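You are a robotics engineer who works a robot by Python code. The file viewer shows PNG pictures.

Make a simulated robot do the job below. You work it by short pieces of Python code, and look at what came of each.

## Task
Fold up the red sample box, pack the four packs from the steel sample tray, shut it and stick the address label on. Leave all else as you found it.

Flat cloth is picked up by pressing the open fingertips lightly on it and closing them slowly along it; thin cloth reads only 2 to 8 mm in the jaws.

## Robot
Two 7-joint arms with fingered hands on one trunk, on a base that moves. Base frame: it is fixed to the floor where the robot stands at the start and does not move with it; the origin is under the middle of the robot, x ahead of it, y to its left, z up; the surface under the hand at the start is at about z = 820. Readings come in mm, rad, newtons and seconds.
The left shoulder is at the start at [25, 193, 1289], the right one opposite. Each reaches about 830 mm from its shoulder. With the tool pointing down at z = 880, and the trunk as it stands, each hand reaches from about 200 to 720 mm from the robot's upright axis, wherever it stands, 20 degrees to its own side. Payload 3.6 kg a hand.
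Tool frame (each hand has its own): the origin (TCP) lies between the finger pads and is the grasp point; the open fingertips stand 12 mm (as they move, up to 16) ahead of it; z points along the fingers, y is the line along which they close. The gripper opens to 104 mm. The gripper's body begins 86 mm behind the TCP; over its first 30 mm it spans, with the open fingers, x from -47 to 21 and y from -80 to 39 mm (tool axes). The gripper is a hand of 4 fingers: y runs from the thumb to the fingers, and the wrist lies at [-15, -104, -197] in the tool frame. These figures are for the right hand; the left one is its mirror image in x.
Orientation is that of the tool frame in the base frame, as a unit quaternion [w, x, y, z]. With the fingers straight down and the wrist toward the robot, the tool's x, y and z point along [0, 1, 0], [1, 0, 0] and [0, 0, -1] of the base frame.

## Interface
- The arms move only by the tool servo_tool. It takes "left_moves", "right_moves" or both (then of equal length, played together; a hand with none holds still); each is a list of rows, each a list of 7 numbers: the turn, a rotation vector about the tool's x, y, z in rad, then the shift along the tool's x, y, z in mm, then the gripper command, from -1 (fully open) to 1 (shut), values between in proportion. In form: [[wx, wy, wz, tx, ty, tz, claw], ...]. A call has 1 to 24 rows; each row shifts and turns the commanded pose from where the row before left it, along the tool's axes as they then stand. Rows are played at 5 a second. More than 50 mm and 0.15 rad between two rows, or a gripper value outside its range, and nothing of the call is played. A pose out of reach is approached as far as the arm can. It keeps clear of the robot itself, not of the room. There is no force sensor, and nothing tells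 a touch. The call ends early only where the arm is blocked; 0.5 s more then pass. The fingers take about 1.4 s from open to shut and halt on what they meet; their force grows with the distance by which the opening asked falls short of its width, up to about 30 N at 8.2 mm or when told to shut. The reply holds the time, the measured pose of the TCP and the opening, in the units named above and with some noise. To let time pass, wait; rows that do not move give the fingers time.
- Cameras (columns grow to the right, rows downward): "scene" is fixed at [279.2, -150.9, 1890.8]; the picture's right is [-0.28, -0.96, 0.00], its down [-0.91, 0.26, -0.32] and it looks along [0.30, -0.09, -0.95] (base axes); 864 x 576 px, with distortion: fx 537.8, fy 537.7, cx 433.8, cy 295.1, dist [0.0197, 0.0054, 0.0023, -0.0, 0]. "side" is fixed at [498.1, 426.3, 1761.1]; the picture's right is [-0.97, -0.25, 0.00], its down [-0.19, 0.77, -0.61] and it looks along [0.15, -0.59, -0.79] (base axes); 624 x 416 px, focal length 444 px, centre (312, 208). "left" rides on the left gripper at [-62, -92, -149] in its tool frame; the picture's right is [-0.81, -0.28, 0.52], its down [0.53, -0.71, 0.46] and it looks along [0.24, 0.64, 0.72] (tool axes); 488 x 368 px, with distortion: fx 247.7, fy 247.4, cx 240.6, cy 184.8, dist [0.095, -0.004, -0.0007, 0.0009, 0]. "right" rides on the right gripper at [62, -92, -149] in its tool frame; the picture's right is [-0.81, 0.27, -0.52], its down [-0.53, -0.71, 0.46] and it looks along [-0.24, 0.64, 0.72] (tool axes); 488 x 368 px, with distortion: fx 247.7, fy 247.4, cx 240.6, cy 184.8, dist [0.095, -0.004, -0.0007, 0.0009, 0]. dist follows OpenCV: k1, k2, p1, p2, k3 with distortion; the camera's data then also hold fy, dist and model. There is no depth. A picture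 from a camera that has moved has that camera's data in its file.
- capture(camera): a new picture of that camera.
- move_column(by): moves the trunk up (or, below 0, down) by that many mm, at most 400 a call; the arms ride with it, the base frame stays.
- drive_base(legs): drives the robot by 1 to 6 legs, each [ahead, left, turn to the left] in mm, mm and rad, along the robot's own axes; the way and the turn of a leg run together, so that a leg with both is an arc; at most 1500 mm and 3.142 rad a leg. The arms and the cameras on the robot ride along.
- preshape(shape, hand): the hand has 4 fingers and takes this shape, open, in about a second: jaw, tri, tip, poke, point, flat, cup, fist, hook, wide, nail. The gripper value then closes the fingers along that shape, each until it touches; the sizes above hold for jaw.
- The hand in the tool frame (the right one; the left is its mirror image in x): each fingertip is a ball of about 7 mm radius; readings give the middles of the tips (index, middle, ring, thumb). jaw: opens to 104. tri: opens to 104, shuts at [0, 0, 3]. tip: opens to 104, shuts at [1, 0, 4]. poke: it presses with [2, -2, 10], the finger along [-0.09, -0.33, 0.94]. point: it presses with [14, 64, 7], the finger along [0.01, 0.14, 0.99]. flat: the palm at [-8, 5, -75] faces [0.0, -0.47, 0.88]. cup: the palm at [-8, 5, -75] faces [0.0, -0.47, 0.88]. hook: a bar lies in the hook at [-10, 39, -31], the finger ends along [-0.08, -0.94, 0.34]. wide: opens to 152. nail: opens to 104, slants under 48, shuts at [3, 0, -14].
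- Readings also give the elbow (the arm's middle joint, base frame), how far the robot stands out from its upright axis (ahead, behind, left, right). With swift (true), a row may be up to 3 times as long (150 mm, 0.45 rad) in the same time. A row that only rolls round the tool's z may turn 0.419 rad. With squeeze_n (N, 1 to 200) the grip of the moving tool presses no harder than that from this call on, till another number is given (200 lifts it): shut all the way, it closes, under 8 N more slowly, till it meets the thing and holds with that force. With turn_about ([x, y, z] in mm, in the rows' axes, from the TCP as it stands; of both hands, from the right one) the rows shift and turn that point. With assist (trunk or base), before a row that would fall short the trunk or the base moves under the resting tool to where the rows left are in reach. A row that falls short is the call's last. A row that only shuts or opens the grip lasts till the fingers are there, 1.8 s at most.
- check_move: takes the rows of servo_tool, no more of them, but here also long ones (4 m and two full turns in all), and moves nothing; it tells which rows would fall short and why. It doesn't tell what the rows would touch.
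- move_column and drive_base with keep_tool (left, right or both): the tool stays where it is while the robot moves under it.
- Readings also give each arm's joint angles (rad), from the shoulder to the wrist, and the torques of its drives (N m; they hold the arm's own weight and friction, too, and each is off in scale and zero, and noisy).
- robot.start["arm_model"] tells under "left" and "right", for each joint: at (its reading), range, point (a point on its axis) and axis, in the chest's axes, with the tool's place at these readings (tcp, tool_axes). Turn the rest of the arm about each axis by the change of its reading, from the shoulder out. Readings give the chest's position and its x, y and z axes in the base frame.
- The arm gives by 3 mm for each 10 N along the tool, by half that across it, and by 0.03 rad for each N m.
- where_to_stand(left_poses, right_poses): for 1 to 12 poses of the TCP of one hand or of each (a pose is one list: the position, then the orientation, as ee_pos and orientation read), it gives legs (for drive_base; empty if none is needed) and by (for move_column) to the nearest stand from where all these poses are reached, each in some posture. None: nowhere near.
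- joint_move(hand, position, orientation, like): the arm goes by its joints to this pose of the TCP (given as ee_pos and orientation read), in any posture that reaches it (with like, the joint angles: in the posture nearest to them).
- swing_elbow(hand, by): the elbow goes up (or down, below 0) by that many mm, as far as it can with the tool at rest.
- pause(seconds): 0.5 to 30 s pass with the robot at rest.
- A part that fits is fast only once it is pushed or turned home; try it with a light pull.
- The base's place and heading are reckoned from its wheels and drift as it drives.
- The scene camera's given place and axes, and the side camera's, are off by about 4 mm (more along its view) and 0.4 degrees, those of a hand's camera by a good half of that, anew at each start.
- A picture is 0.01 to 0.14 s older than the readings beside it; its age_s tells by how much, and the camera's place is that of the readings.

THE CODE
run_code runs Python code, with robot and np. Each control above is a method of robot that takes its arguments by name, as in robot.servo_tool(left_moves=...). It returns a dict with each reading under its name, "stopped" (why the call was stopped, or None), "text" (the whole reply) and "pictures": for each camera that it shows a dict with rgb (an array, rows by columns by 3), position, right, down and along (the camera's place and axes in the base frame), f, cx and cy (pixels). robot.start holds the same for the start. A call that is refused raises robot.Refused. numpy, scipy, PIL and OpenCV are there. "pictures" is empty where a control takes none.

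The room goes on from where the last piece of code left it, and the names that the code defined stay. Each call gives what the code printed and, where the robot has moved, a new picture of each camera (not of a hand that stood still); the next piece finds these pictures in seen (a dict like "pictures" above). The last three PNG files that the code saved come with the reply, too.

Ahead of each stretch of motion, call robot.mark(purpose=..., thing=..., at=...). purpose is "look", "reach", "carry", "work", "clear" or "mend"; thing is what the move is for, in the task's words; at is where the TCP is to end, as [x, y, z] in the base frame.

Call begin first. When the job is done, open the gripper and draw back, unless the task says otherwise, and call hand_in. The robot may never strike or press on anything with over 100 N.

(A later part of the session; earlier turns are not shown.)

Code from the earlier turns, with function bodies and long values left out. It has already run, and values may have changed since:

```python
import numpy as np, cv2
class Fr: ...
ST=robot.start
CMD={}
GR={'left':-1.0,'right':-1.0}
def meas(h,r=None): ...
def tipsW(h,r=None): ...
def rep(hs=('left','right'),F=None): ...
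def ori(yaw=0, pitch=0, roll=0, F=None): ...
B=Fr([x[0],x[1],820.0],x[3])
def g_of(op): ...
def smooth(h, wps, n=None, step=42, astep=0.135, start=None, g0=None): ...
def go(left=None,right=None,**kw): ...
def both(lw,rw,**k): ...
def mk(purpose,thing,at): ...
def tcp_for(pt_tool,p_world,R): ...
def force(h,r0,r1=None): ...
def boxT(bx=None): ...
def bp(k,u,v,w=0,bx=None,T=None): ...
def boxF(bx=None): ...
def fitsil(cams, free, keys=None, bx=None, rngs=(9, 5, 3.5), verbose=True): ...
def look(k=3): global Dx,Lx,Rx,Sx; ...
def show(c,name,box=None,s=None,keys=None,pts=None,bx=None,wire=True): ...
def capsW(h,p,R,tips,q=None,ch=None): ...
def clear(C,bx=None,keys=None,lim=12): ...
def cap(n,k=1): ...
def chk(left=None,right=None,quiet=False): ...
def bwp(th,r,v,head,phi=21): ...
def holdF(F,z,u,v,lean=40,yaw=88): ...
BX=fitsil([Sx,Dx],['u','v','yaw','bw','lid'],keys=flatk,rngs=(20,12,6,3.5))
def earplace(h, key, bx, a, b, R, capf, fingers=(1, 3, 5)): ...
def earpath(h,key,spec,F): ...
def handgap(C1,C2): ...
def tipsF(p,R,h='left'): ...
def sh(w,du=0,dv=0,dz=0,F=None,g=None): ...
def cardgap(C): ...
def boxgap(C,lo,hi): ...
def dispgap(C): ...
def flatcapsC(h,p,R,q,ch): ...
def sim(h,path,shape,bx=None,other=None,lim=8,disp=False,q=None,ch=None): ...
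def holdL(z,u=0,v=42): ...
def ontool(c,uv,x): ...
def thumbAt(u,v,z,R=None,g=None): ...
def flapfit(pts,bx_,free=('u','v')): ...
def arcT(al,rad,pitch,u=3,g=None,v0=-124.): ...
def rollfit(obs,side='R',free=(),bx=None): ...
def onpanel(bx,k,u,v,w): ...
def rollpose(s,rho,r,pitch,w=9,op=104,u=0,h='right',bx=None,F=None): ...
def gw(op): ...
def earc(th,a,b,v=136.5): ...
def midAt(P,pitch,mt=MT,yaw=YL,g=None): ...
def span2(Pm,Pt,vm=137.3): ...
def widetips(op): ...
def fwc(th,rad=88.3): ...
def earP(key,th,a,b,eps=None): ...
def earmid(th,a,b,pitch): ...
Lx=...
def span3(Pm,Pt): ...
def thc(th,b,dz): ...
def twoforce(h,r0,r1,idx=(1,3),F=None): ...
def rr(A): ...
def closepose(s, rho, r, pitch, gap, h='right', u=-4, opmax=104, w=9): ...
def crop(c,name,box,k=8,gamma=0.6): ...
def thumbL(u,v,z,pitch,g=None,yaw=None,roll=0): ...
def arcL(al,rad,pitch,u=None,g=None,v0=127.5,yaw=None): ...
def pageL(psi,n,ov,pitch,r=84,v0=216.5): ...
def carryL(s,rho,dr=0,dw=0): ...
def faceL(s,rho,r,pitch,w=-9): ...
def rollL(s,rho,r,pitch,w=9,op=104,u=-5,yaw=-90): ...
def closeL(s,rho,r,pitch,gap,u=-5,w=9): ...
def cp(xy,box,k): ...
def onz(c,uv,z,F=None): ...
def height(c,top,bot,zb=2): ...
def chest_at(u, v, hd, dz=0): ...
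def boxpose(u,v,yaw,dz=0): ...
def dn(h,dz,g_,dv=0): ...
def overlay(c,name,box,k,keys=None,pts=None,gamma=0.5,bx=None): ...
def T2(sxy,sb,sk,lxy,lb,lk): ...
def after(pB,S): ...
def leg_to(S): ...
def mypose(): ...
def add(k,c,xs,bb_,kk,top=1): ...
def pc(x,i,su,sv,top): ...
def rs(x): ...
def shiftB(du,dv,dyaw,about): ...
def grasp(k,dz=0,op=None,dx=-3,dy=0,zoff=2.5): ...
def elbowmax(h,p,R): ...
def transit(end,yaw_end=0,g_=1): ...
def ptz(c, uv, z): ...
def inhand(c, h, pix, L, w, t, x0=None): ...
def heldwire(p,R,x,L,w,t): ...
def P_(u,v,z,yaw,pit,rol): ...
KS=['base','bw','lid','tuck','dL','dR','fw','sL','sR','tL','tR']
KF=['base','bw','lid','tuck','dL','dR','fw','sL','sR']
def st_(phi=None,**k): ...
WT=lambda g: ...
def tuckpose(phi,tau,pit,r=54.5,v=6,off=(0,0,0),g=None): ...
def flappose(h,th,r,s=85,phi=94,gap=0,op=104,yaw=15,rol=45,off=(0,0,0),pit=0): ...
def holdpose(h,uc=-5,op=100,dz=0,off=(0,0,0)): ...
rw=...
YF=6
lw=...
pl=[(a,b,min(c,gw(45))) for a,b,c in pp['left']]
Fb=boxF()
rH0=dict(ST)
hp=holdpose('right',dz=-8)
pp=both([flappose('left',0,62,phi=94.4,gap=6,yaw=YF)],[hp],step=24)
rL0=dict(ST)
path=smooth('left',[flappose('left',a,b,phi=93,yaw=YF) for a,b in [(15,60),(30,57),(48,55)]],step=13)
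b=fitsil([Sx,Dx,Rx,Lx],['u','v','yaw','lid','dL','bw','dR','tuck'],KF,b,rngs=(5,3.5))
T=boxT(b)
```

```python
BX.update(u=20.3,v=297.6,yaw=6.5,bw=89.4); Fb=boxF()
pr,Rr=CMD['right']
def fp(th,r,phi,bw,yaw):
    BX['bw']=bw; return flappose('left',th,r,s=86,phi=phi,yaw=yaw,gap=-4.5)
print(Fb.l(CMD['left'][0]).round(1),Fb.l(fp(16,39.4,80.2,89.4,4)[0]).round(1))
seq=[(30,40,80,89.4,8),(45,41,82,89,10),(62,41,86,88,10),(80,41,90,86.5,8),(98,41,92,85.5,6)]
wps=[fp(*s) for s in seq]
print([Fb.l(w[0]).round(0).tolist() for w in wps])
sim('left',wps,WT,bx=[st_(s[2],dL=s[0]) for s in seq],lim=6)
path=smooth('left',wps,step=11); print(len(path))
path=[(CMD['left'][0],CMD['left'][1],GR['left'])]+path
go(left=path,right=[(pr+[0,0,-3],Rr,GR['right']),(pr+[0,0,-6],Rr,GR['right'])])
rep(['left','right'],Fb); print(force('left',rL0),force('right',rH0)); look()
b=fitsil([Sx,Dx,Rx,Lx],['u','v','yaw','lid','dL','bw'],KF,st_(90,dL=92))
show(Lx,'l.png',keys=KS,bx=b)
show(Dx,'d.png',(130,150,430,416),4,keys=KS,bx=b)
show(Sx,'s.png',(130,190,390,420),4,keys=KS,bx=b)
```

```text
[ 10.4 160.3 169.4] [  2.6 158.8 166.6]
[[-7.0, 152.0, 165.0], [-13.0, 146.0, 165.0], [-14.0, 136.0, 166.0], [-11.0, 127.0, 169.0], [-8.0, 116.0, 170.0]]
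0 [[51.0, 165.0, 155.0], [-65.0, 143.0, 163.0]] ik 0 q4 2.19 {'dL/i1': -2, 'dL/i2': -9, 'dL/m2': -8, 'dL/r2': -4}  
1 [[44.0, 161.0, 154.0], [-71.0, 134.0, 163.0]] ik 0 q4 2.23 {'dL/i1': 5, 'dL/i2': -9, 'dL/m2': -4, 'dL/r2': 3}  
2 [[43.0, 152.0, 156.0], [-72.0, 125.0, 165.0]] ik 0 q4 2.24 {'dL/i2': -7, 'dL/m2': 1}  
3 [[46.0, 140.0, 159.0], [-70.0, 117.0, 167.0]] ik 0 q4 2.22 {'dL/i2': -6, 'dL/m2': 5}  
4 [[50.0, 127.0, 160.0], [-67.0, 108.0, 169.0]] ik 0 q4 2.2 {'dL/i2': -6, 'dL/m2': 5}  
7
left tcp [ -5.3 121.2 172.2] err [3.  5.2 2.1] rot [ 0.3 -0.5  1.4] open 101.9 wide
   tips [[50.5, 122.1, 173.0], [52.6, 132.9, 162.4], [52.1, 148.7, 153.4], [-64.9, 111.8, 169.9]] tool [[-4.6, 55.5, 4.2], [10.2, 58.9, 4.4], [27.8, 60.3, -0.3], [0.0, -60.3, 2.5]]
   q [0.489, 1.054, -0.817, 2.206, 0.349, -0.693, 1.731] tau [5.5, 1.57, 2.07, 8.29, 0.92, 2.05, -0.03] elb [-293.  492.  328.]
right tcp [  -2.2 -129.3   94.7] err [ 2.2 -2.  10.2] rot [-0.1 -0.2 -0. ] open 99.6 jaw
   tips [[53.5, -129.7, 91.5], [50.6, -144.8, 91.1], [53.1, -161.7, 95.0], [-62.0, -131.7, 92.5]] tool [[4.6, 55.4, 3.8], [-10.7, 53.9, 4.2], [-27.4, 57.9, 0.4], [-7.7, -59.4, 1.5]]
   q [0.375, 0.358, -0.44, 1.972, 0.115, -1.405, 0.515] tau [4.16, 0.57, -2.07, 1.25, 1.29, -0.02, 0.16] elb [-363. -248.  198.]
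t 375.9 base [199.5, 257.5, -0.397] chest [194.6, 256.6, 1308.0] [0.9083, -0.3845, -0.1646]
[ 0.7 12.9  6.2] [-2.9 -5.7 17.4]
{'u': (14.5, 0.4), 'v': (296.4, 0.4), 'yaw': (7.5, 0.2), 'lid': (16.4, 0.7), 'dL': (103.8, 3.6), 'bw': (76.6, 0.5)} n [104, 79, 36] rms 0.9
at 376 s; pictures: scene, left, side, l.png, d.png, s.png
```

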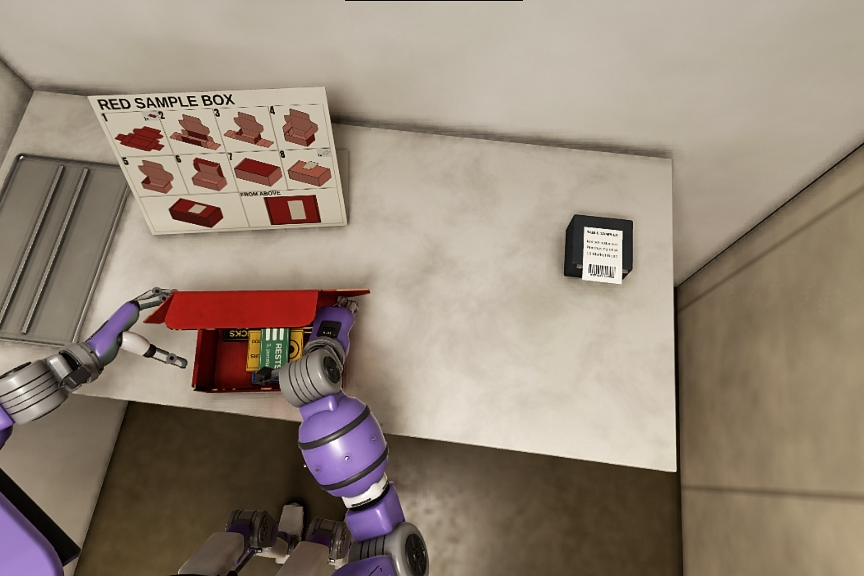

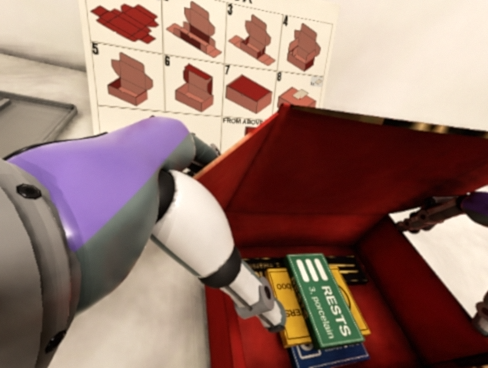

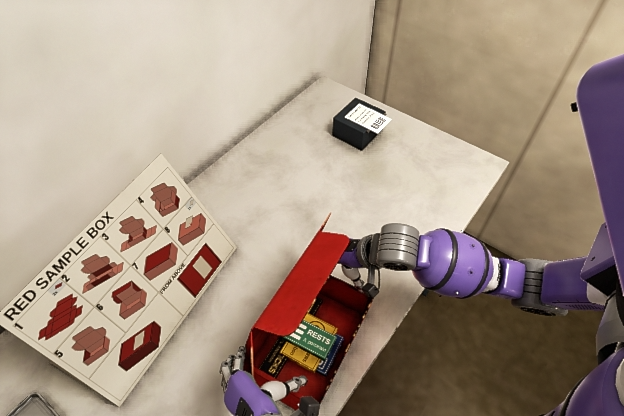

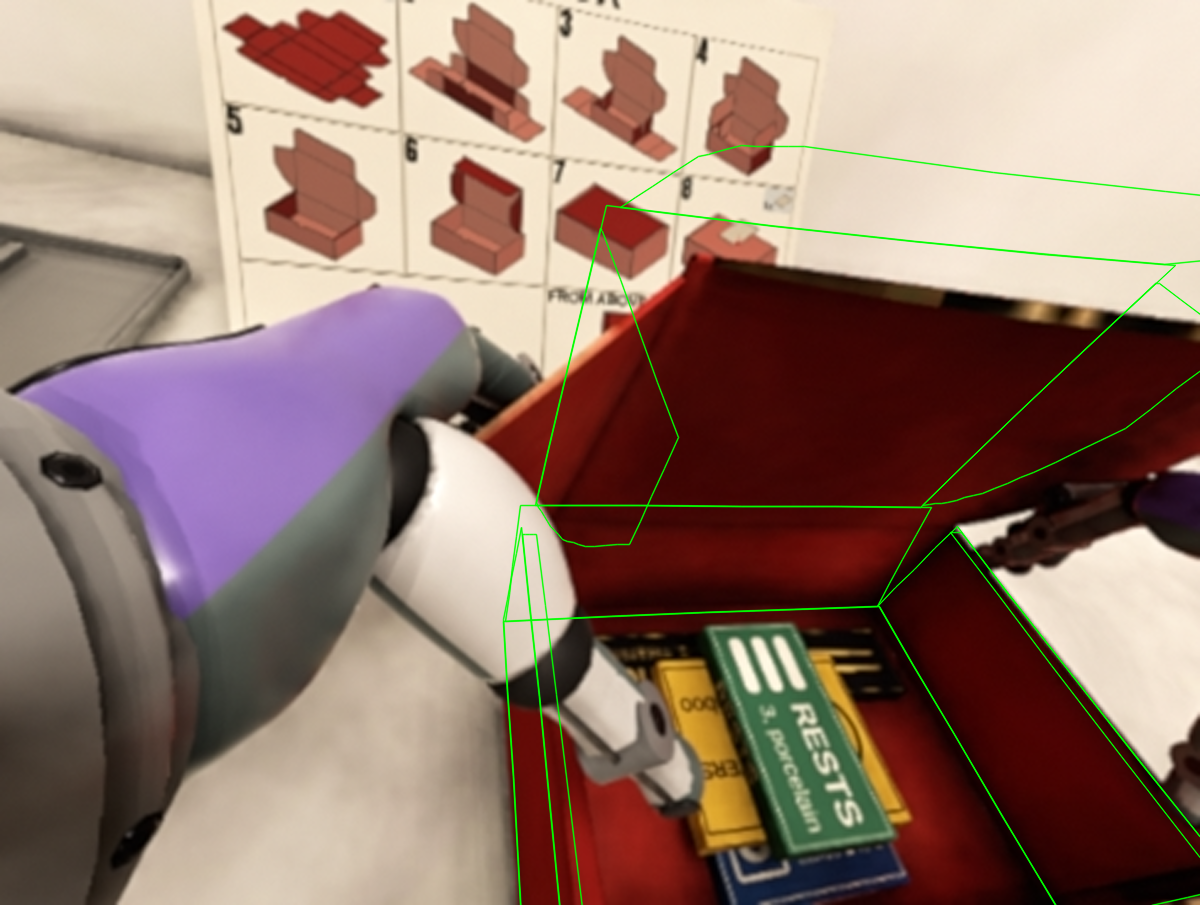

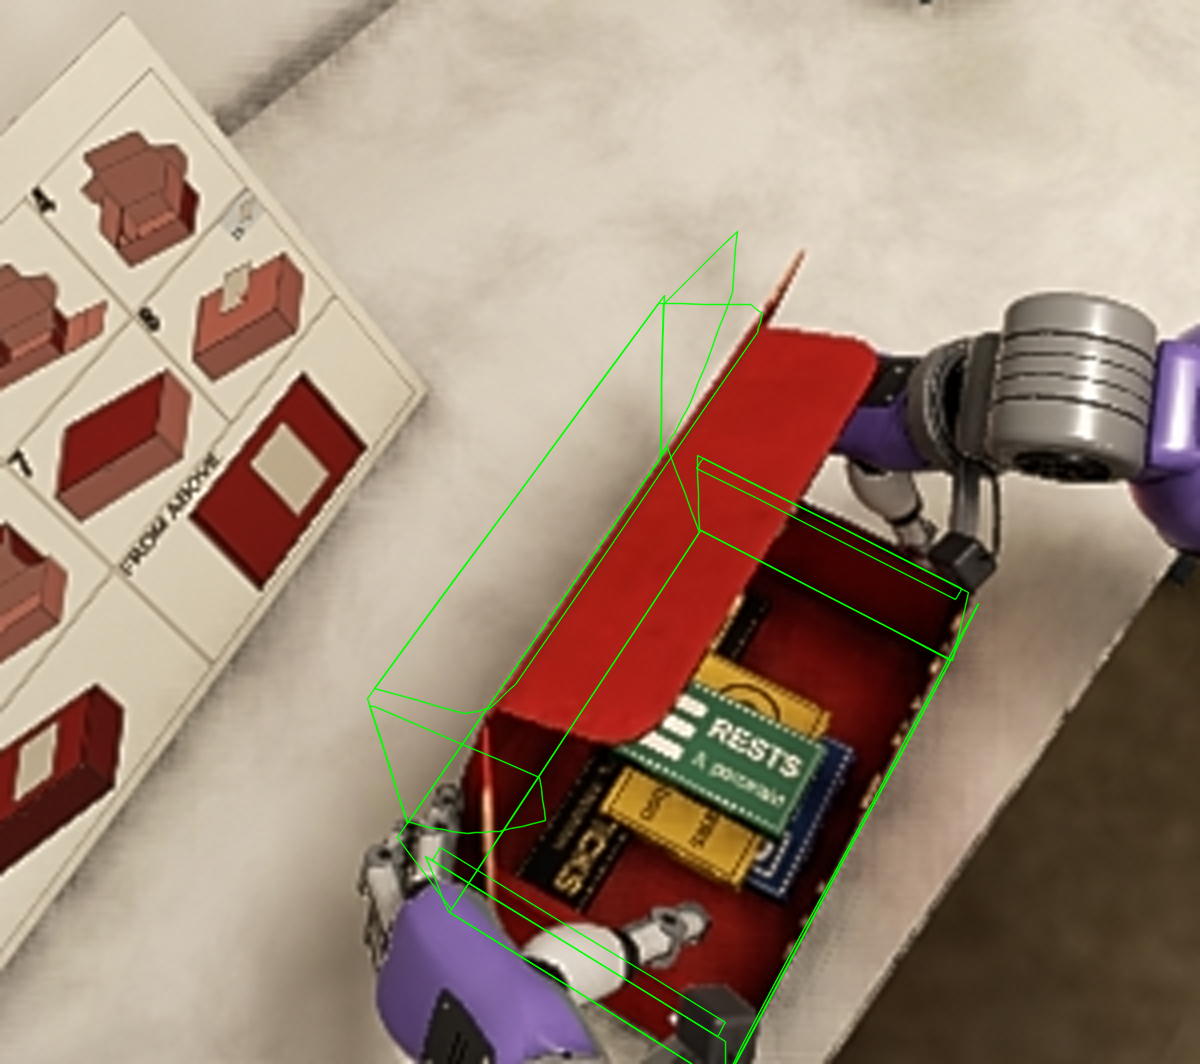

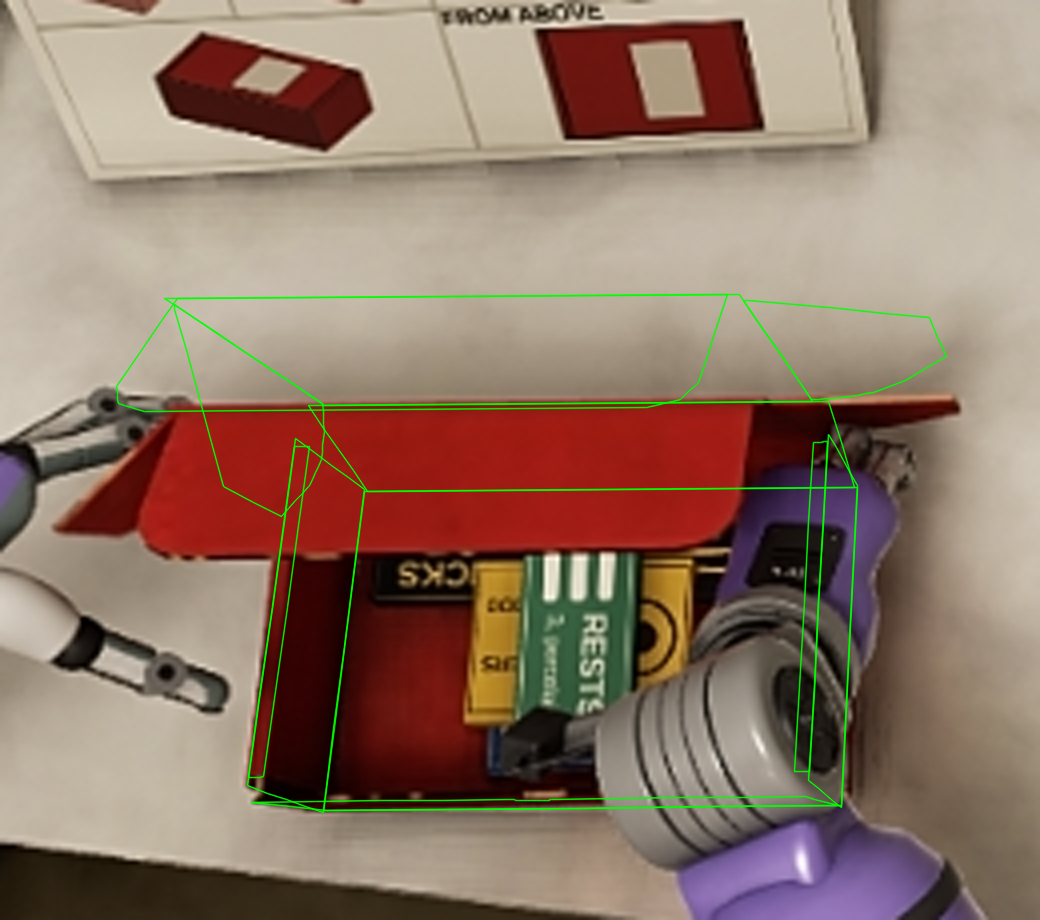

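```python
b=dict(BX,u=15,v=294,yaw=7.8,bw=89.4,lid=13,dL=50,dR=-3,roll=3,z=7)
b=fitsil([Sx,Dx,Rx,Lx],['u','v','yaw','lid','dL','roll','z','dR'],KF,b,rngs=(12,9,6,4))
b=fitsil([Sx,Dx,Rx,Lx],['u','v','yaw','lid','dL','roll','z','dR','tuck','bw','tilt'],KF,b,rngs=(5,3.5))
show(Lx,'l.png',keys=KS,bx=b)
show(Dx,'d.png',(130,150,430,416),4,keys=KS,bx=b)
show(Sx,'s.png',(130,190,390,420),4,keys=KS,bx=b)
T=boxT(b); print(((tipsW('left')-T['dL'][1])@T['dL'][0]-[165.5,118,0]).round(1))
for h in ('left','right'):
    p,R=meas(h); print(clear(capsW(h,p,R,np.array(ST[h+'_fingertips'])),b,lim=6))
```

```text
{'u': (14.6, 0.3), 'v': (297.7, 0.3), 'yaw': (9.0, 0.1), 'lid': (14.6, 0.1), 'dL': (41.1, 0.6), 'roll': (3.6, 0.2), 'z': (10.2, 0.4), 'dR': (0.1, 0.9)} n [198, 171, 30, 30] rms 0.84
{'u': (15.1, 0.4), 'v': (297.7, 0.3), 'yaw': (9.0, 0.1), 'lid': (13.4, 1.3), 'dL': (41.2, 0.7), 'roll': (4.1, 0.1), 'z': (9.2, 0.5), 'dR': (-0.9, 1.1), 'tuck': (55.0, 0.7), 'bw': (89.3, 1.0), 'tilt': (-1.0, 0.3)} n [180, 164, 32, 25] rms 0.64
[[ 72.8  11.5  -5.6]
 [ 61.2  19.  -12. ]
 [ 51.3  31.9 -20.3]
 [ 97.5  82.   83.1]]
{'lid/i2': 3, 'dL/i2': -4, 'dL/m2': 2}
{'lid/i1': 5, 'efR/t2': 2, 'ebR/i2': 1, 'dR/i1': 5, 'dR/m1': 1, 'dR/m2': 2, 'sR/i2': -5, 'sR/m2': 6, 'sR/t2': -1, 'tR/i2': -5, 'tR/m2': 6, 'tR/t2': -2, 'iR/i2': -2, 'iR/t2': -1}
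at 376 s; pictures: l.png, d.png, s.png
```

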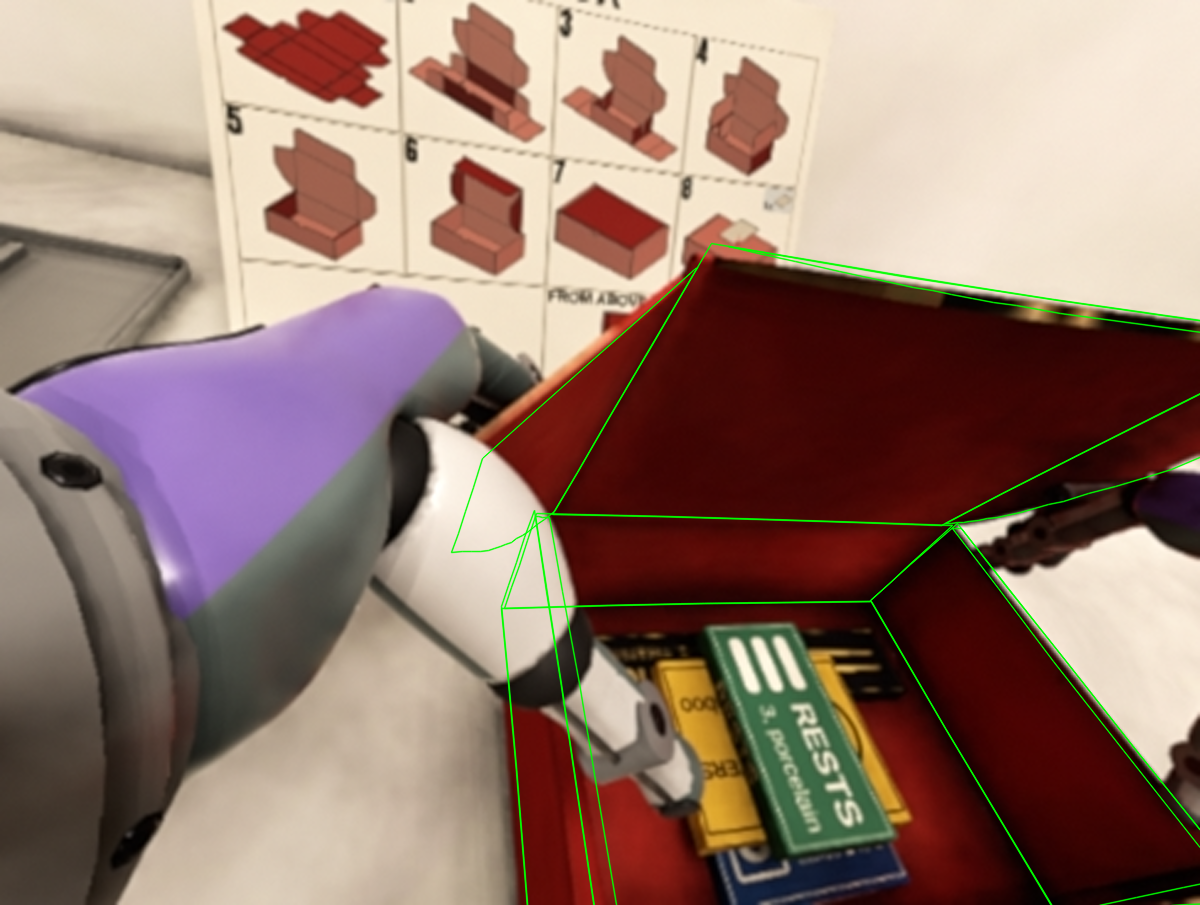

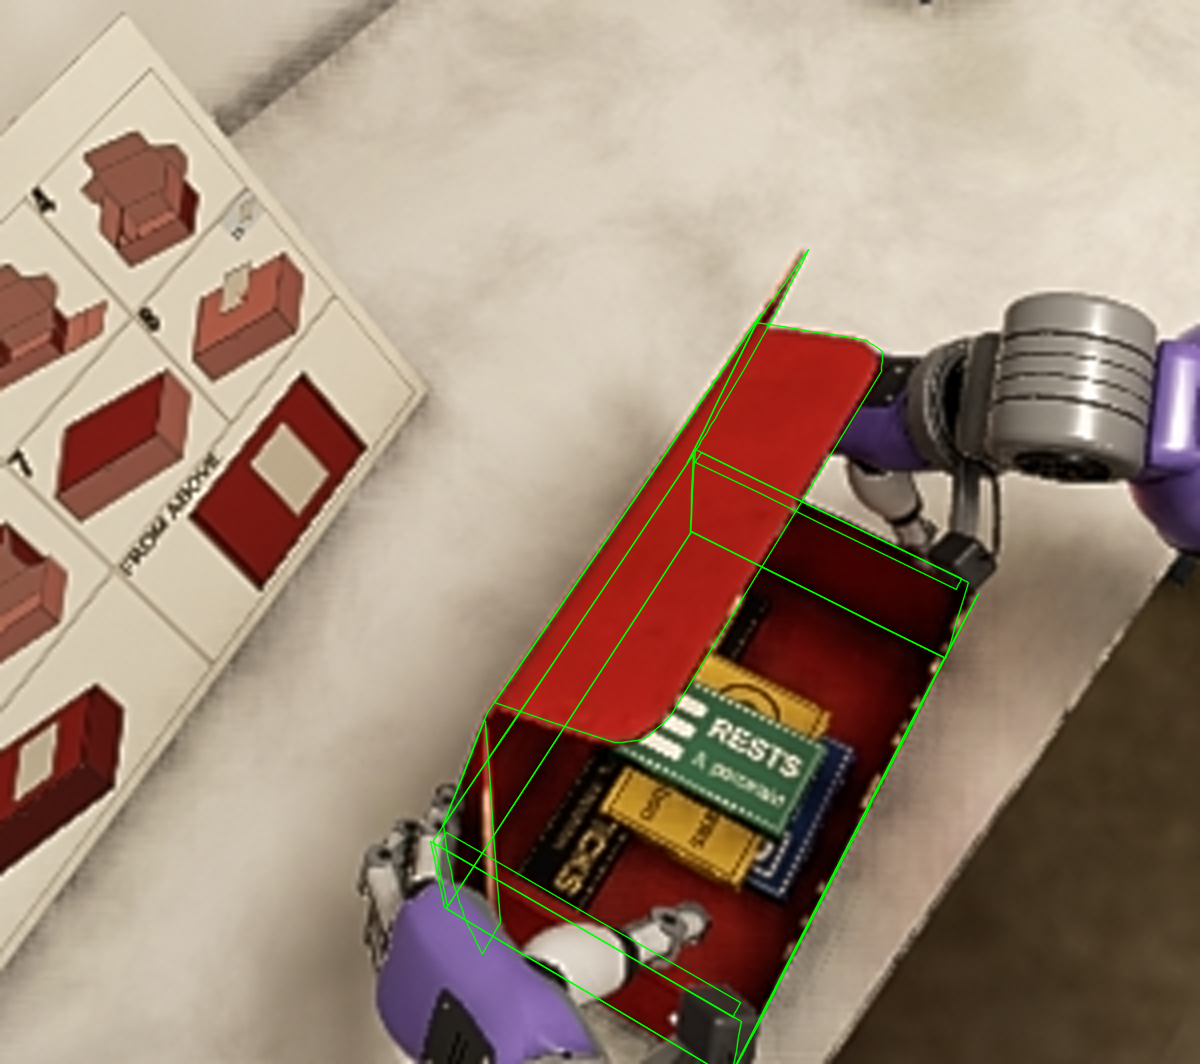

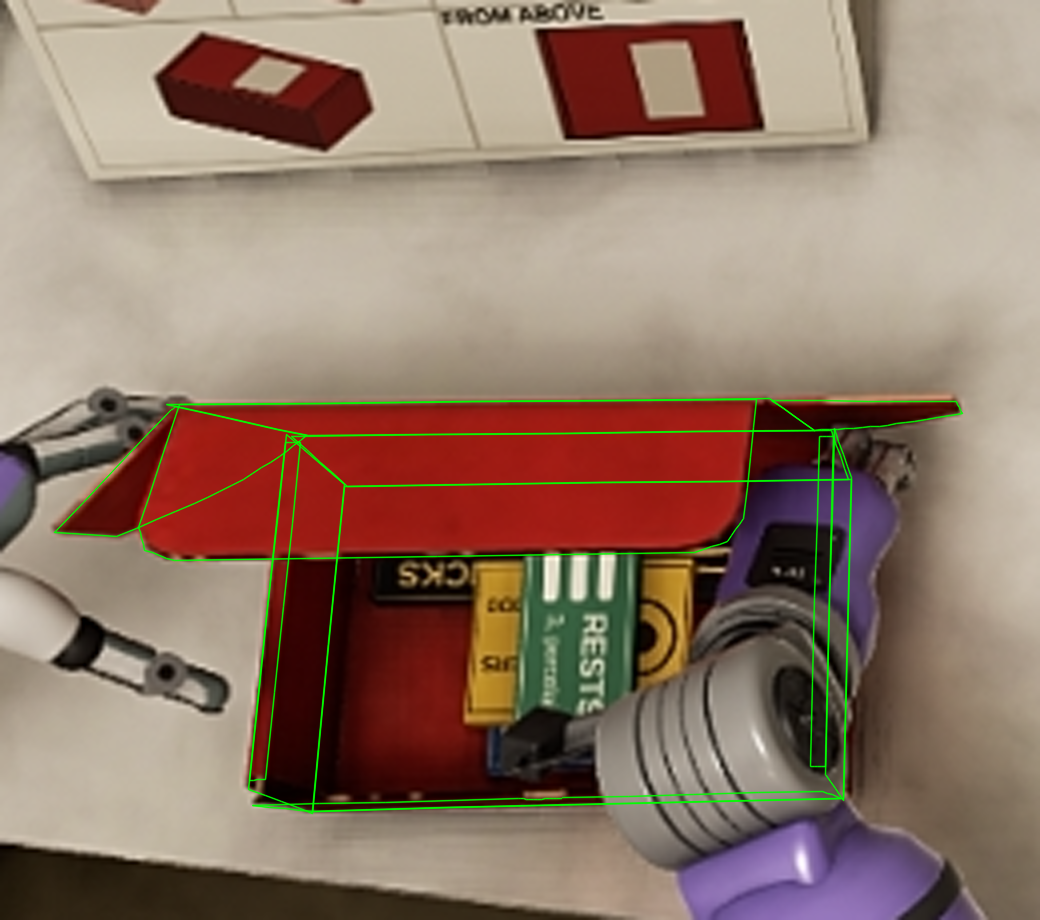

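```python
p,R=CMD['left']
tgt=Fb.w([-10,176,163]); R2=ori(14,0,-45,Fb)
print(Fb.l(tgt+R2@widetips(104)[0]))
mk('mend','left dust flap',tgt)
path=smooth('left',[(p+Fb.R@[3,14,-1],R,None),(tgt,R2,None)],step=14)
go(left=path)
rep(['left','right'],Fb); print(force('left',rL0),force('right',rH0)); look()
b=dict(b,roll=0,tilt=0,z=1.5,dL=24,lid=10,v=299)
b=fitsil([Sx,Dx,Rx,Lx],['u','v','yaw','lid','dL'],KF,b,rngs=(12,9,6,4))
b=fitsil([Sx,Dx,Rx,Lx],['u','v','yaw','lid','dL','roll','z','dR','tuck','bw'],KF,b,rngs=(5,3.5))
show(Rx,'r.png',keys=KS,bx=b)
show(Dx,'d.png',(130,150,430,416),4,keys=KS,bx=b)
show(Sx,'s.png',(130,190,390,420),4,keys=KS,bx=b)
def flaprel(h,b):
    k='dL' if h=='left' else 'dR'; sg=1 if h=='left' else -1
    T=boxT(b); return (((tipsW(h)-T[k][1])@T[k][0])*[1,sg,1]-[165.5,118,0]).round(1)
print(flaprel('left',b))
for h in ('left','right'):
    p,R=meas(h); print(clear(capsW(h,p,R,np.array(ST[h+'_fingertips'])),b,lim=6))
```

```text
[ 48.199 184.389 164.98 ]
left tcp [ -9.3 175.4 161. ] err [ 0.7 -0.6 -2. ] rot [ 0.  -0.1 -0.1] open 103.7 wide
   tips [[48.5, 183.3, 162.7], [46.9, 193.6, 150.8], [44.4, 209.2, 141.7], [-67.4, 159.2, 159.1]] tool [[-5.6, 58.0, 3.3], [10.2, 58.9, 4.4], [27.8, 60.3, -0.3], [0.0, -60.3, 2.5]]
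   q [0.312, 1.187, -0.719, 2.217, 0.215, -0.611, 1.927] tau [6.72, 8.28, 5.71, 4.39, -0.36, 0.62, 0.06] elb [-322.  520.  356.]
right tcp [  -4.5 -130.    92.1] err [-0.1 -2.7  7.6] rot [0.1 1.1 0.4] open 102.0 jaw
   tips [[48.1, -128.3, 86.6], [51.1, -146.1, 86.6], [51.0, -162.0, 91.1], [-64.2, -125.7, 92.0]] tool [[6.0, 52.3, 5.0], [-11.5, 56.7, 4.9], [-27.4, 57.9, 0.4], [-0.6, -59.9, 0.7]]
   q [0.384, 0.356, -0.443, 1.953, 0.134, -1.421, 0.506] tau [5.48, 1.07, -1.16, 2.19, 0.91, 0.39, 0.32] elb [-357. -246.  199.]
t 378.4 base [199.4, 257.4, -0.397] chest [194.1, 255.9, 1308.6] [0.9093, -0.3849, -0.1585]
[ 4.6 -3.4 -1.5] [-4. -5. 15.]
{'u': (2.8, 0.2), 'v': (299.5, 0.2), 'yaw': (13.2, 0.1), 'lid': (3.3, 0.1), 'dL': (20.2, 0.5)} n [236, 169, 31, 38] rms 0.84
{'u': (3.2, 0.3), 'v': (300.0, 0.2), 'yaw': (13.5, 0.1), 'lid': (0.5, 0.8), 'dL': (18.5, 0.5), 'roll': (0.8, 0.1), 'z': (2.4, 0.3), 'dR': (0.8, 0.5), 'tuck': (58.9, 0.8), 'bw': (91.4, 0.5)} n [232, 161, 39, 38] rms 0.66
[[ 74.1  48.1 -25.8]
 [ 62.   58.1 -28.4]
 [ 52.7  73.2 -32.6]
 [ 74.6  76.4  89.2]]
{}
{'efR/t2': 1, 'ebR/i2': 5, 'sR/i2': 1, 'sR/t2': -2, 'tR/i2': 1, 'tR/t2': -4, 'iR/t2': -4}
at 378 s; pictures: scene, left, side, r.png, d.png, s.png
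```

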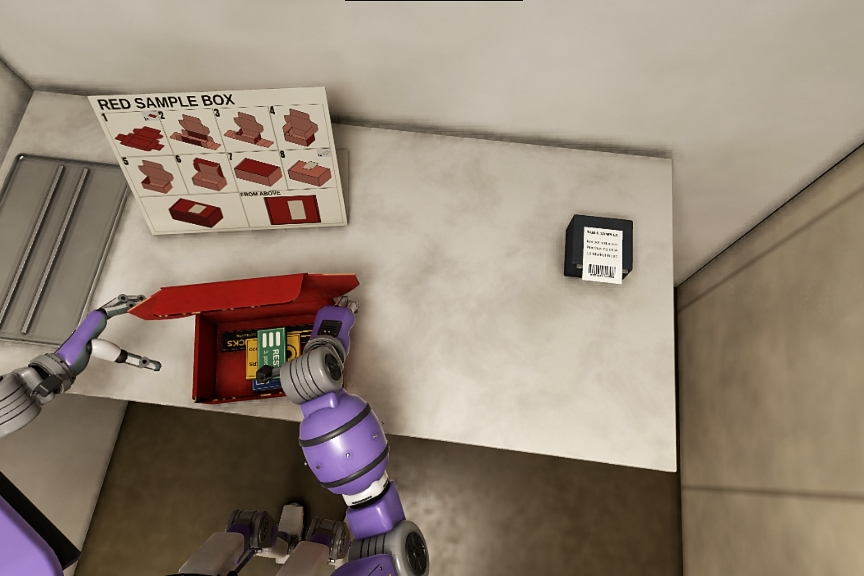

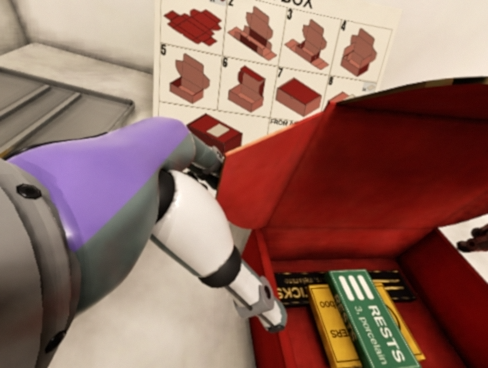

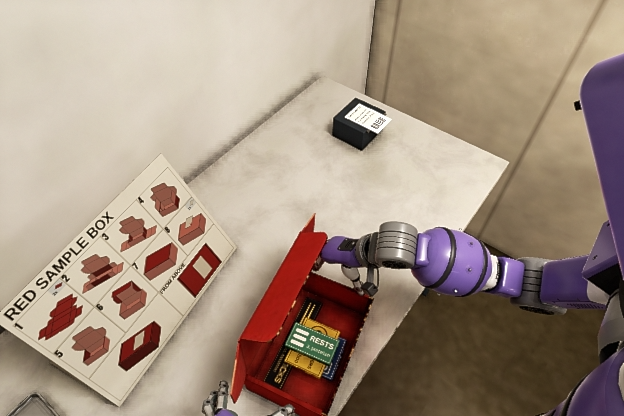

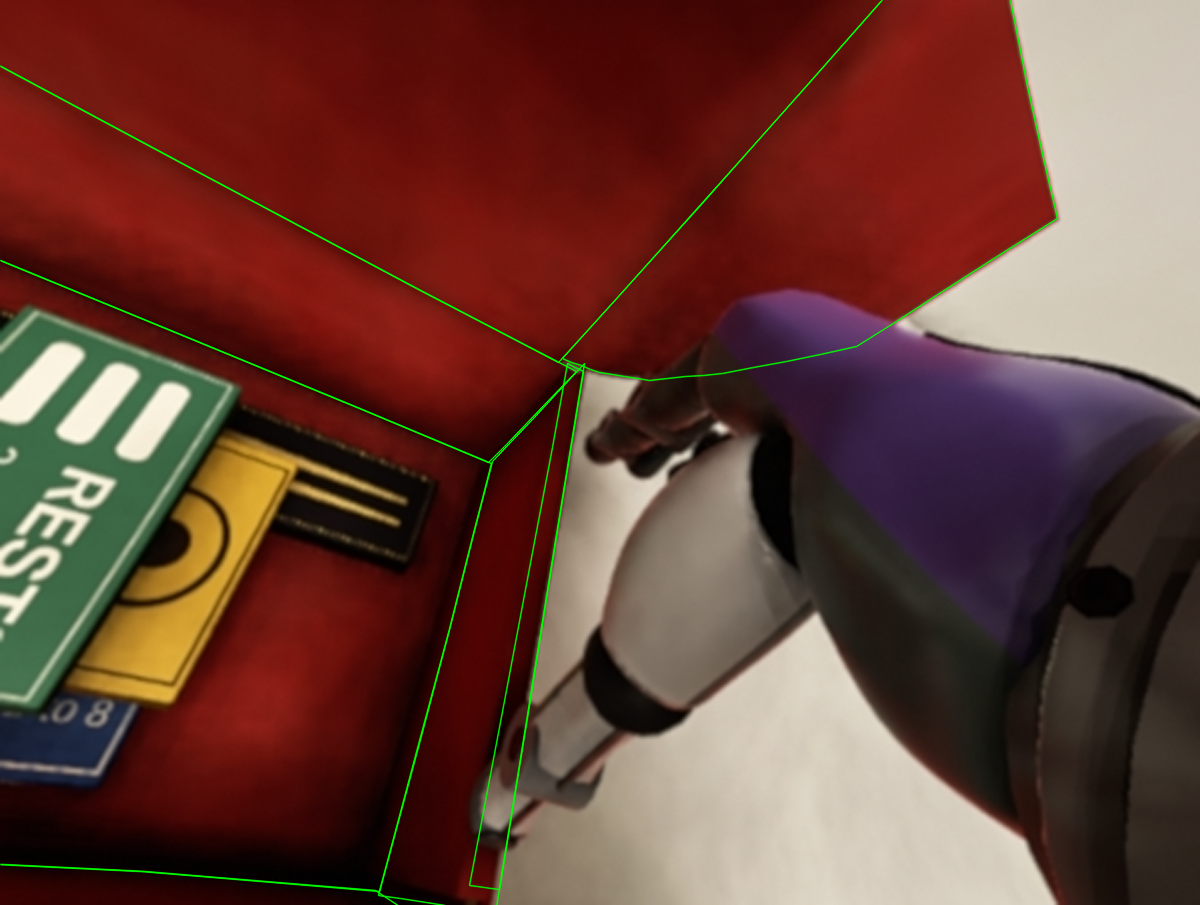

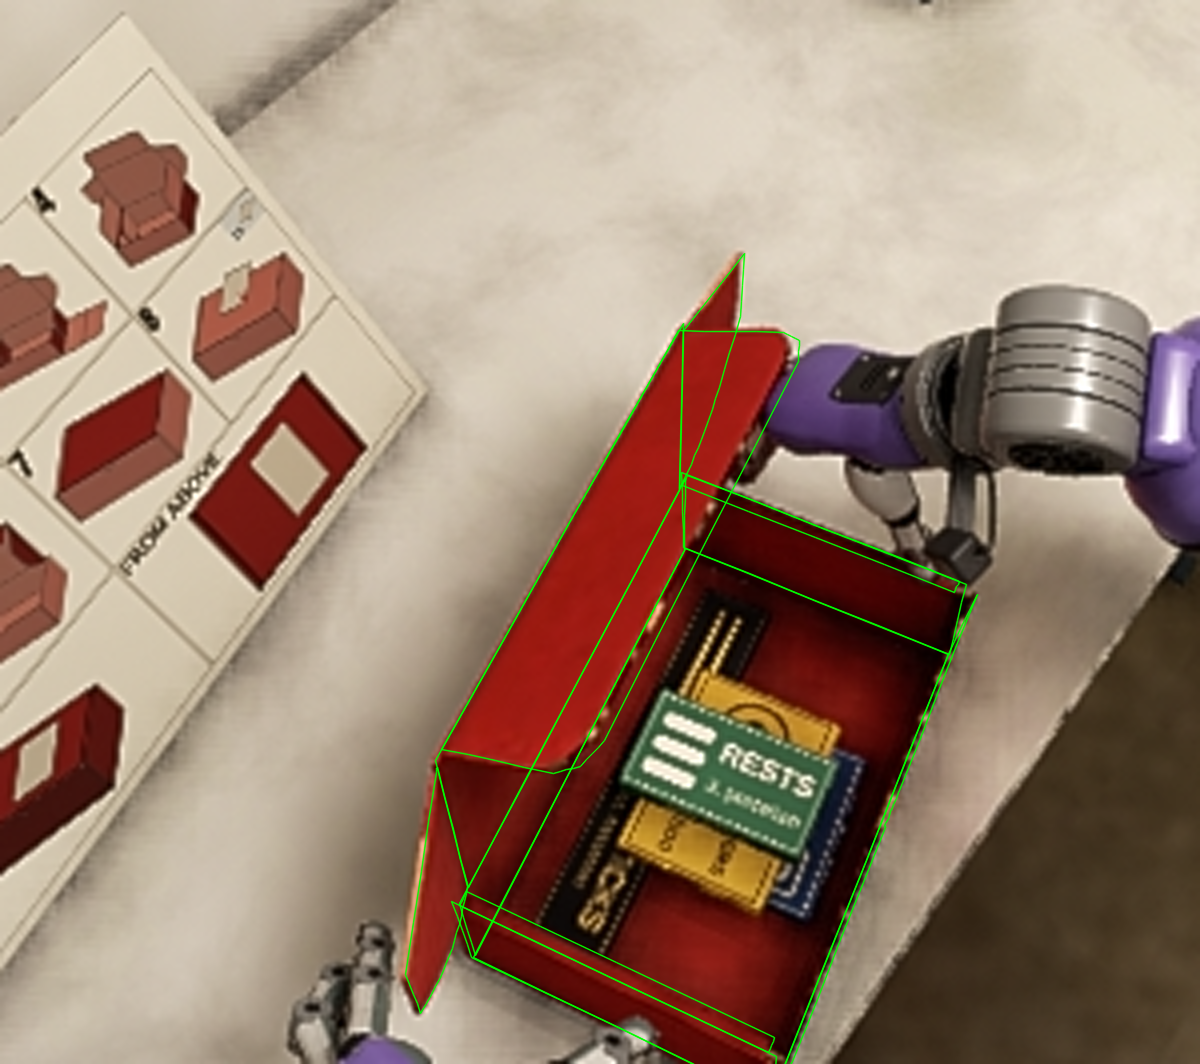

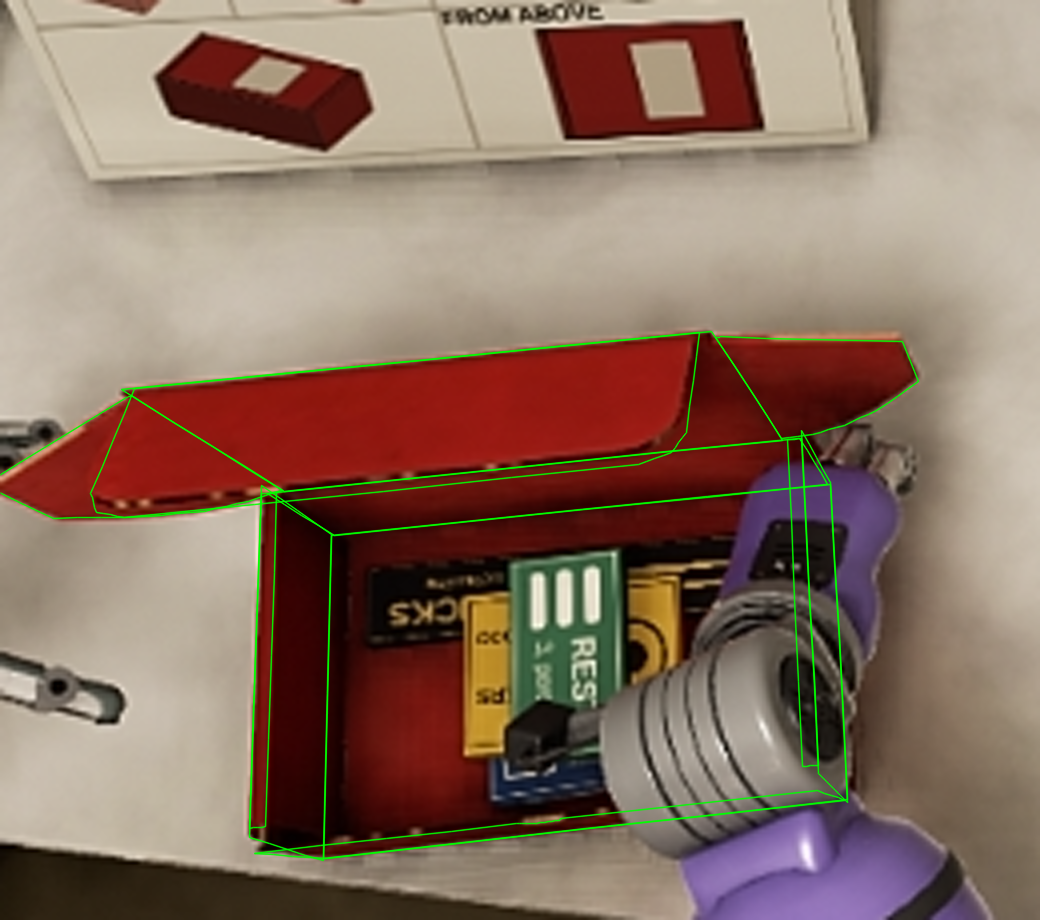

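```python
BX.update(u=3.0,v=299.7,yaw=13.3,bw=90,lid=2.2,dL=19,dR=0.5,tuck=54,roll=0,tilt=0,z=1.5); Fb=boxF()
def Fof(b): return Fr(B.w([b['u'],b['v'],0]),B.a+np.radians(b['yaw']))
print(np.allclose(Fof(BX).o,Fb.o,atol=2),Fof(BX).o,Fb.o)
def gg(h,op): return gw(op) if ST[h+'_shape']=='wide' else g_of(op)
def tipsf(h): return (lambda g: widetips(76*(1-g))) if ST[h+'_shape']=='wide' else 'jaw'
PIN={'left':(112,50),'right':(112,50)}
def pinchpose(h,b,psi,rol,back=0,op=None,off=(0,0,0),sr=None):
    sg=1 if h=='left' else -1; k='dL' if h=='left' else 'dR'; F=Fof(b); s,r=sr or PIN[h]
    R=ori(sg*psi,0,-sg*rol,F)
    return (tcp_for([0,-2.5,2.8+back],bp(k,165.5+s,sg*(118+r),bx=b),R)+F.R@(np.array(off,float)*[1,sg,1]),R,1.0 if op is None else gg(h,op))
lw=[pinchpose('left',BX,17,48,back=8,op=64),pinchpose('left',BX,22,50,op=26)]
rw=[(CMD['right'][0]+Fb.R@[-4,-12,26],CMD['right'][1],g_of(92)),(Fb.w([18,-190,178]),ori(-4,0,26,Fb),g_of(70)),pinchpose('right',BX,4,46,back=62,op=54,off=(-14,0,0)),pinchpose('right',BX,5,50,back=30,op=48),pinchpose('right',BX,6,50,op=26)]
pp=both(lw,rw,step=32)
CR=sim('right',pp['right'],'jaw',lim=10)
CL=sim('left',pp['left'][::3],WT,lim=10)
chk(**pp)
B1=dict(BX,u=45,v=300,yaw=0,bw=86,lid=0)
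seq=[(19,0.5,22,6,50,94,86),(30,20,33,25,50,94,86),(45,42,45,43,50,94,86),(62,62,54,54,52,94,86),(80,80,62,62,54,94,86),(100,100,68,68,56,92,86),(100,100,68,68,60,78,89),(100,100,68,68,66,62,90),(99,99,68,68,72,48,90),(98,98,68,68,72,43,90)]
bs=[dict(B1,dL=a,dR=b_,bw=w,lid=180-w-ph) for a,b_,c,d,ro,ph,w in seq]
Lp=[pinchpose('left',bb_,s[2],s[4]) for bb_,s in zip(bs,seq)]; Rp=[pinchpose('right',bb_,s[3],s[4]) for bb_,s in zip(bs,seq)]
Fsave=Fb; Fb=Fof(B1)
CR=sim('right',Rp,'jaw',bx=bs,lim=9); CL=sim('left',Lp,WT,bx=bs,other=CR,lim=9)
Fb=Fsave
chk(left=pp['left'][-1:]+Lp,right=pp['right'][-1:]+Rp)
```

```text
True [583.053  91.071 820.   ] [583.053  91.071 820.   ]
0 [[45.0, -161.0, 97.0], [-61.0, -128.0, 98.0]] ik 0 q4 1.99 {'efR/t2': 5, 'sR/t2': 1, 'tR/t2': 1, 'iR/t2': 4}  
1 [[43.0, -171.0, 118.0], [-57.0, -141.0, 120.0]] ik 0 q4 2.02 {}  
2 [[46.0, -180.0, 134.0], [-49.0, -155.0, 138.0]] ik 0 q4 2.0 {'dR/m1': 9}  
3 [[51.0, -190.0, 148.0], [-39.0, -169.0, 153.0]] ik 0 q4 1.94 {'dR/i1': 4, 'dR/i2': 6, 'dR/m1': 7, 'dR/m2': 8}  
4 [[57.0, -199.0, 164.0], [-28.0, -182.0, 170.0]] ik 0 q4 1.85 {'dR/i1': -1, 'dR/i2': 0}  
5 [[66.0, -208.0, 186.0], [-15.0, -194.0, 193.0]] ik 0 q4 1.76 {'dR/i2': 0}  
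6 [[80.0, -218.0, 214.0], [5.0, -205.0, 222.0]] ik 0 q4 1.64 {'dR/i2': 9}  
7 [[94.0, -222.0, 231.0], [25.0, -211.0, 240.0]] ik 0 q4 1.52 {}  
8 [[106.0, -209.0, 217.0], [41.0, -197.0, 226.0]] ik 0 q4 1.44 {}  
9 [[104.0, -187.0, 196.0], [54.0, -176.0, 205.0]] ik 0 q4 1.45 {}  
10 [[99.0, -176.0, 188.0], [59.0, -166.0, 197.0]] ik 0 q4 1.47 {'dR/t2': 9}  
0 [[88.0, 184.0, 159.0], [-25.0, 161.0, 168.0]] ik 0 q4 2.23 {}  
1 [[98.0, 188.0, 183.0], [4.0, 162.0, 192.0]] ik 0 q4 2.24 {}  
2 [[99.0, 189.0, 193.0], [23.0, 161.0, 202.0]] ik 0 q4 2.26 {}  
3 [[83.0, 181.0, 189.0], [42.0, 159.0, 198.0]] ik 0 q4 2.27 {}  
every row is in reach
0 [[104.0, -175.0, 187.0], [90.0, -167.0, 196.0]] ik 0 q4 1.54 {'dR/i2': 0, 'dR/m2': 0, 'dR/r2': 0, 'dR/t2': -4}  
1 [[85.0, -175.0, 189.0], [74.0, -163.0, 198.0]] ik 0 q4 1.85 {'dR/i2': 0, 'dR/m2': 0, 'dR/r2': 0, 'dR/t2': -4}  
2 [[65.0, -166.0, 190.0], [58.0, -151.0, 199.0]] ik 0 q4 2.04 {'dR/i2': 0, 'dR/m2': 0, 'dR/r2': 2, 'dR/t2': -4}  
3 [[52.0, -153.0, 190.0], [48.0, -137.0, 199.0]] ik 0 q4 2.1 {'dR/i2': -1, 'dR/m2': 1, 'dR/r2': 4, 'dR/t1': 7, 'dR/t2': -4}  
4 [[46.0, -138.0, 190.0], [44.0, -122.0, 200.0]] ik 0 q4 2.09 {'dR/i2': -2, 'dR/m2': 1, 'dR/r2': 6, 'dR/t1': 3, 'dR/t2': -4}  
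5 [[41.0, -120.0, 189.0], [41.0, -104.0, 198.0]] ik 0 q4 2.05 {'dR/i2': -4, 'dR/m2': 1, 'dR/r2': 9, 'dR/t1': -3, 'dR/t2': -5}  
6 [[11.0, -120.0, 174.0], [10.0, -104.0, 184.0]] ik 0 q4 2.11 {'dR/i2': -4, 'dR/m2': 1, 'dR/r2': 9, 'dR/t1': -4, 'dR/t2': -5}  
7 [[-14.0, -119.0, 150.0], [-16.0, -104.0, 161.0]] ik 0 q4 2.09 {'dR/i2': -4, 'dR/m2': 1, 'dR/r2': 8, 'dR/t1': -3, 'dR/t2': -5}  
8 [[-28.0, -120.0, 124.0], [-32.0, -105.0, 135.0]] ik 0 q4 1.99 {'dR/i2': -3, 'dR/m2': 1, 'dR/r2': 8, 'dR/t1': -2, 'dR/t2': -5}  
9 [[-32.0, -121.0, 114.0], [-36.0, -106.0, 125.0]] ik 0 q4 1.97 {'efR/r2': 7, 'dR/i2': -3, 'dR/m2': 1, 'dR/r2': 7, 'dR/t1': -1, 'dR/t2': -5, 'sR/r2': 4, 'tR/r2': 3, 'iR/r2': 4}  
0 [[86.0, 174.0, 189.0], [75.0, 163.0, 198.0]] ik 0 q4 1.82 {'dL/i2': -1, 'dL/m2': 0, 'dL/r2': 0, 'dL/t2': -5} (285, 'upper', 'upper') 
1 [[75.0, 172.0, 189.0], [67.0, 159.0, 198.0]] ik 0 q4 1.95 {'dL/i2': -1, 'dL/m2': 0, 'dL/r2': 0, 'dL/t2': -5} (285, 'upper', 'upper') 
2 [[63.0, 164.0, 190.0], [57.0, 150.0, 199.0]] ik 0 q4 2.06 {'dL/i2': -1, 'dL/m2': 0, 'dL/r2': 1, 'dL/t1': 9, 'dL/t2': -5} (246, 'cam', 'cam') 
3 [[53.0, 153.0, 190.0], [49.0, 138.0, 199.0]] ik 0 q4 2.1 {'dL/i2': -1, 'dL/m2': 1, 'dL/r2': 3, 'dL/t1': 6, 'dL/t2': -5} (183, 'cam', 'cam') 
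4 [[46.0, 138.0, 191.0], [45.0, 123.0, 200.0]] ik 0 q4 2.09 {'dL/i2': -2, 'dL/m2': 1, 'dL/r2': 5, 'dL/t1': 2, 'dL/t2': -5} (123, 'cam', 'cam') 
5 [[41.0, 120.0, 189.0], [41.0, 105.0, 198.0]] ik 0 q4 2.05 {'dL/i2': -4, 'dL/m2': 1, 'dL/r2': 7, 'dL/t1': -4, 'dL/t2': -6} (56, 'wrist', 'wrist') 
6 [[12.0, 120.0, 174.0], [10.0, 105.0, 184.0]] ik 0 q4 2.11 {'dL/i2': -4, 'dL/m2': 1, 'dL/r2': 7, 'dL/t1': -5, 'dL/t2': -6} (60, 'wrist', 'wrist') 
7 [[-14.0, 119.0, 150.0], [-16.0, 105.0, 161.0]] ik 0 q4 2.09 {'dL/i2': -3, 'dL/m2': 1, 'dL/r2': 7, 'dL/t1': -4, 'dL/t2': -6} (67, 'wrist', 'wrist') 
8 [[-28.0, 120.0, 125.0], [-31.0, 106.0, 135.0]] ik 0 q4 1.99 {'dL/i2': -3, 'dL/m2': 1, 'dL/r2': 6, 'dL/t1': -3, 'dL/t2': -5} (73, 'wrist', 'wrist') 
9 [[-32.0, 121.0, 115.0], [-35.0, 107.0, 125.0]] ik 0 q4 1.97 {'efL/r2': 6, 'dL/i2': -3, 'dL/m2': 1, 'dL/r2': 6, 'dL/t1': -2, 'dL/t2': -5, 'sL/r2': 3, 'tL/r2': 3, 'iL/r2': 3} (75, 'wrist', 'wrist') 
every row is in reach
at 378 s; pictures: scene, side
```

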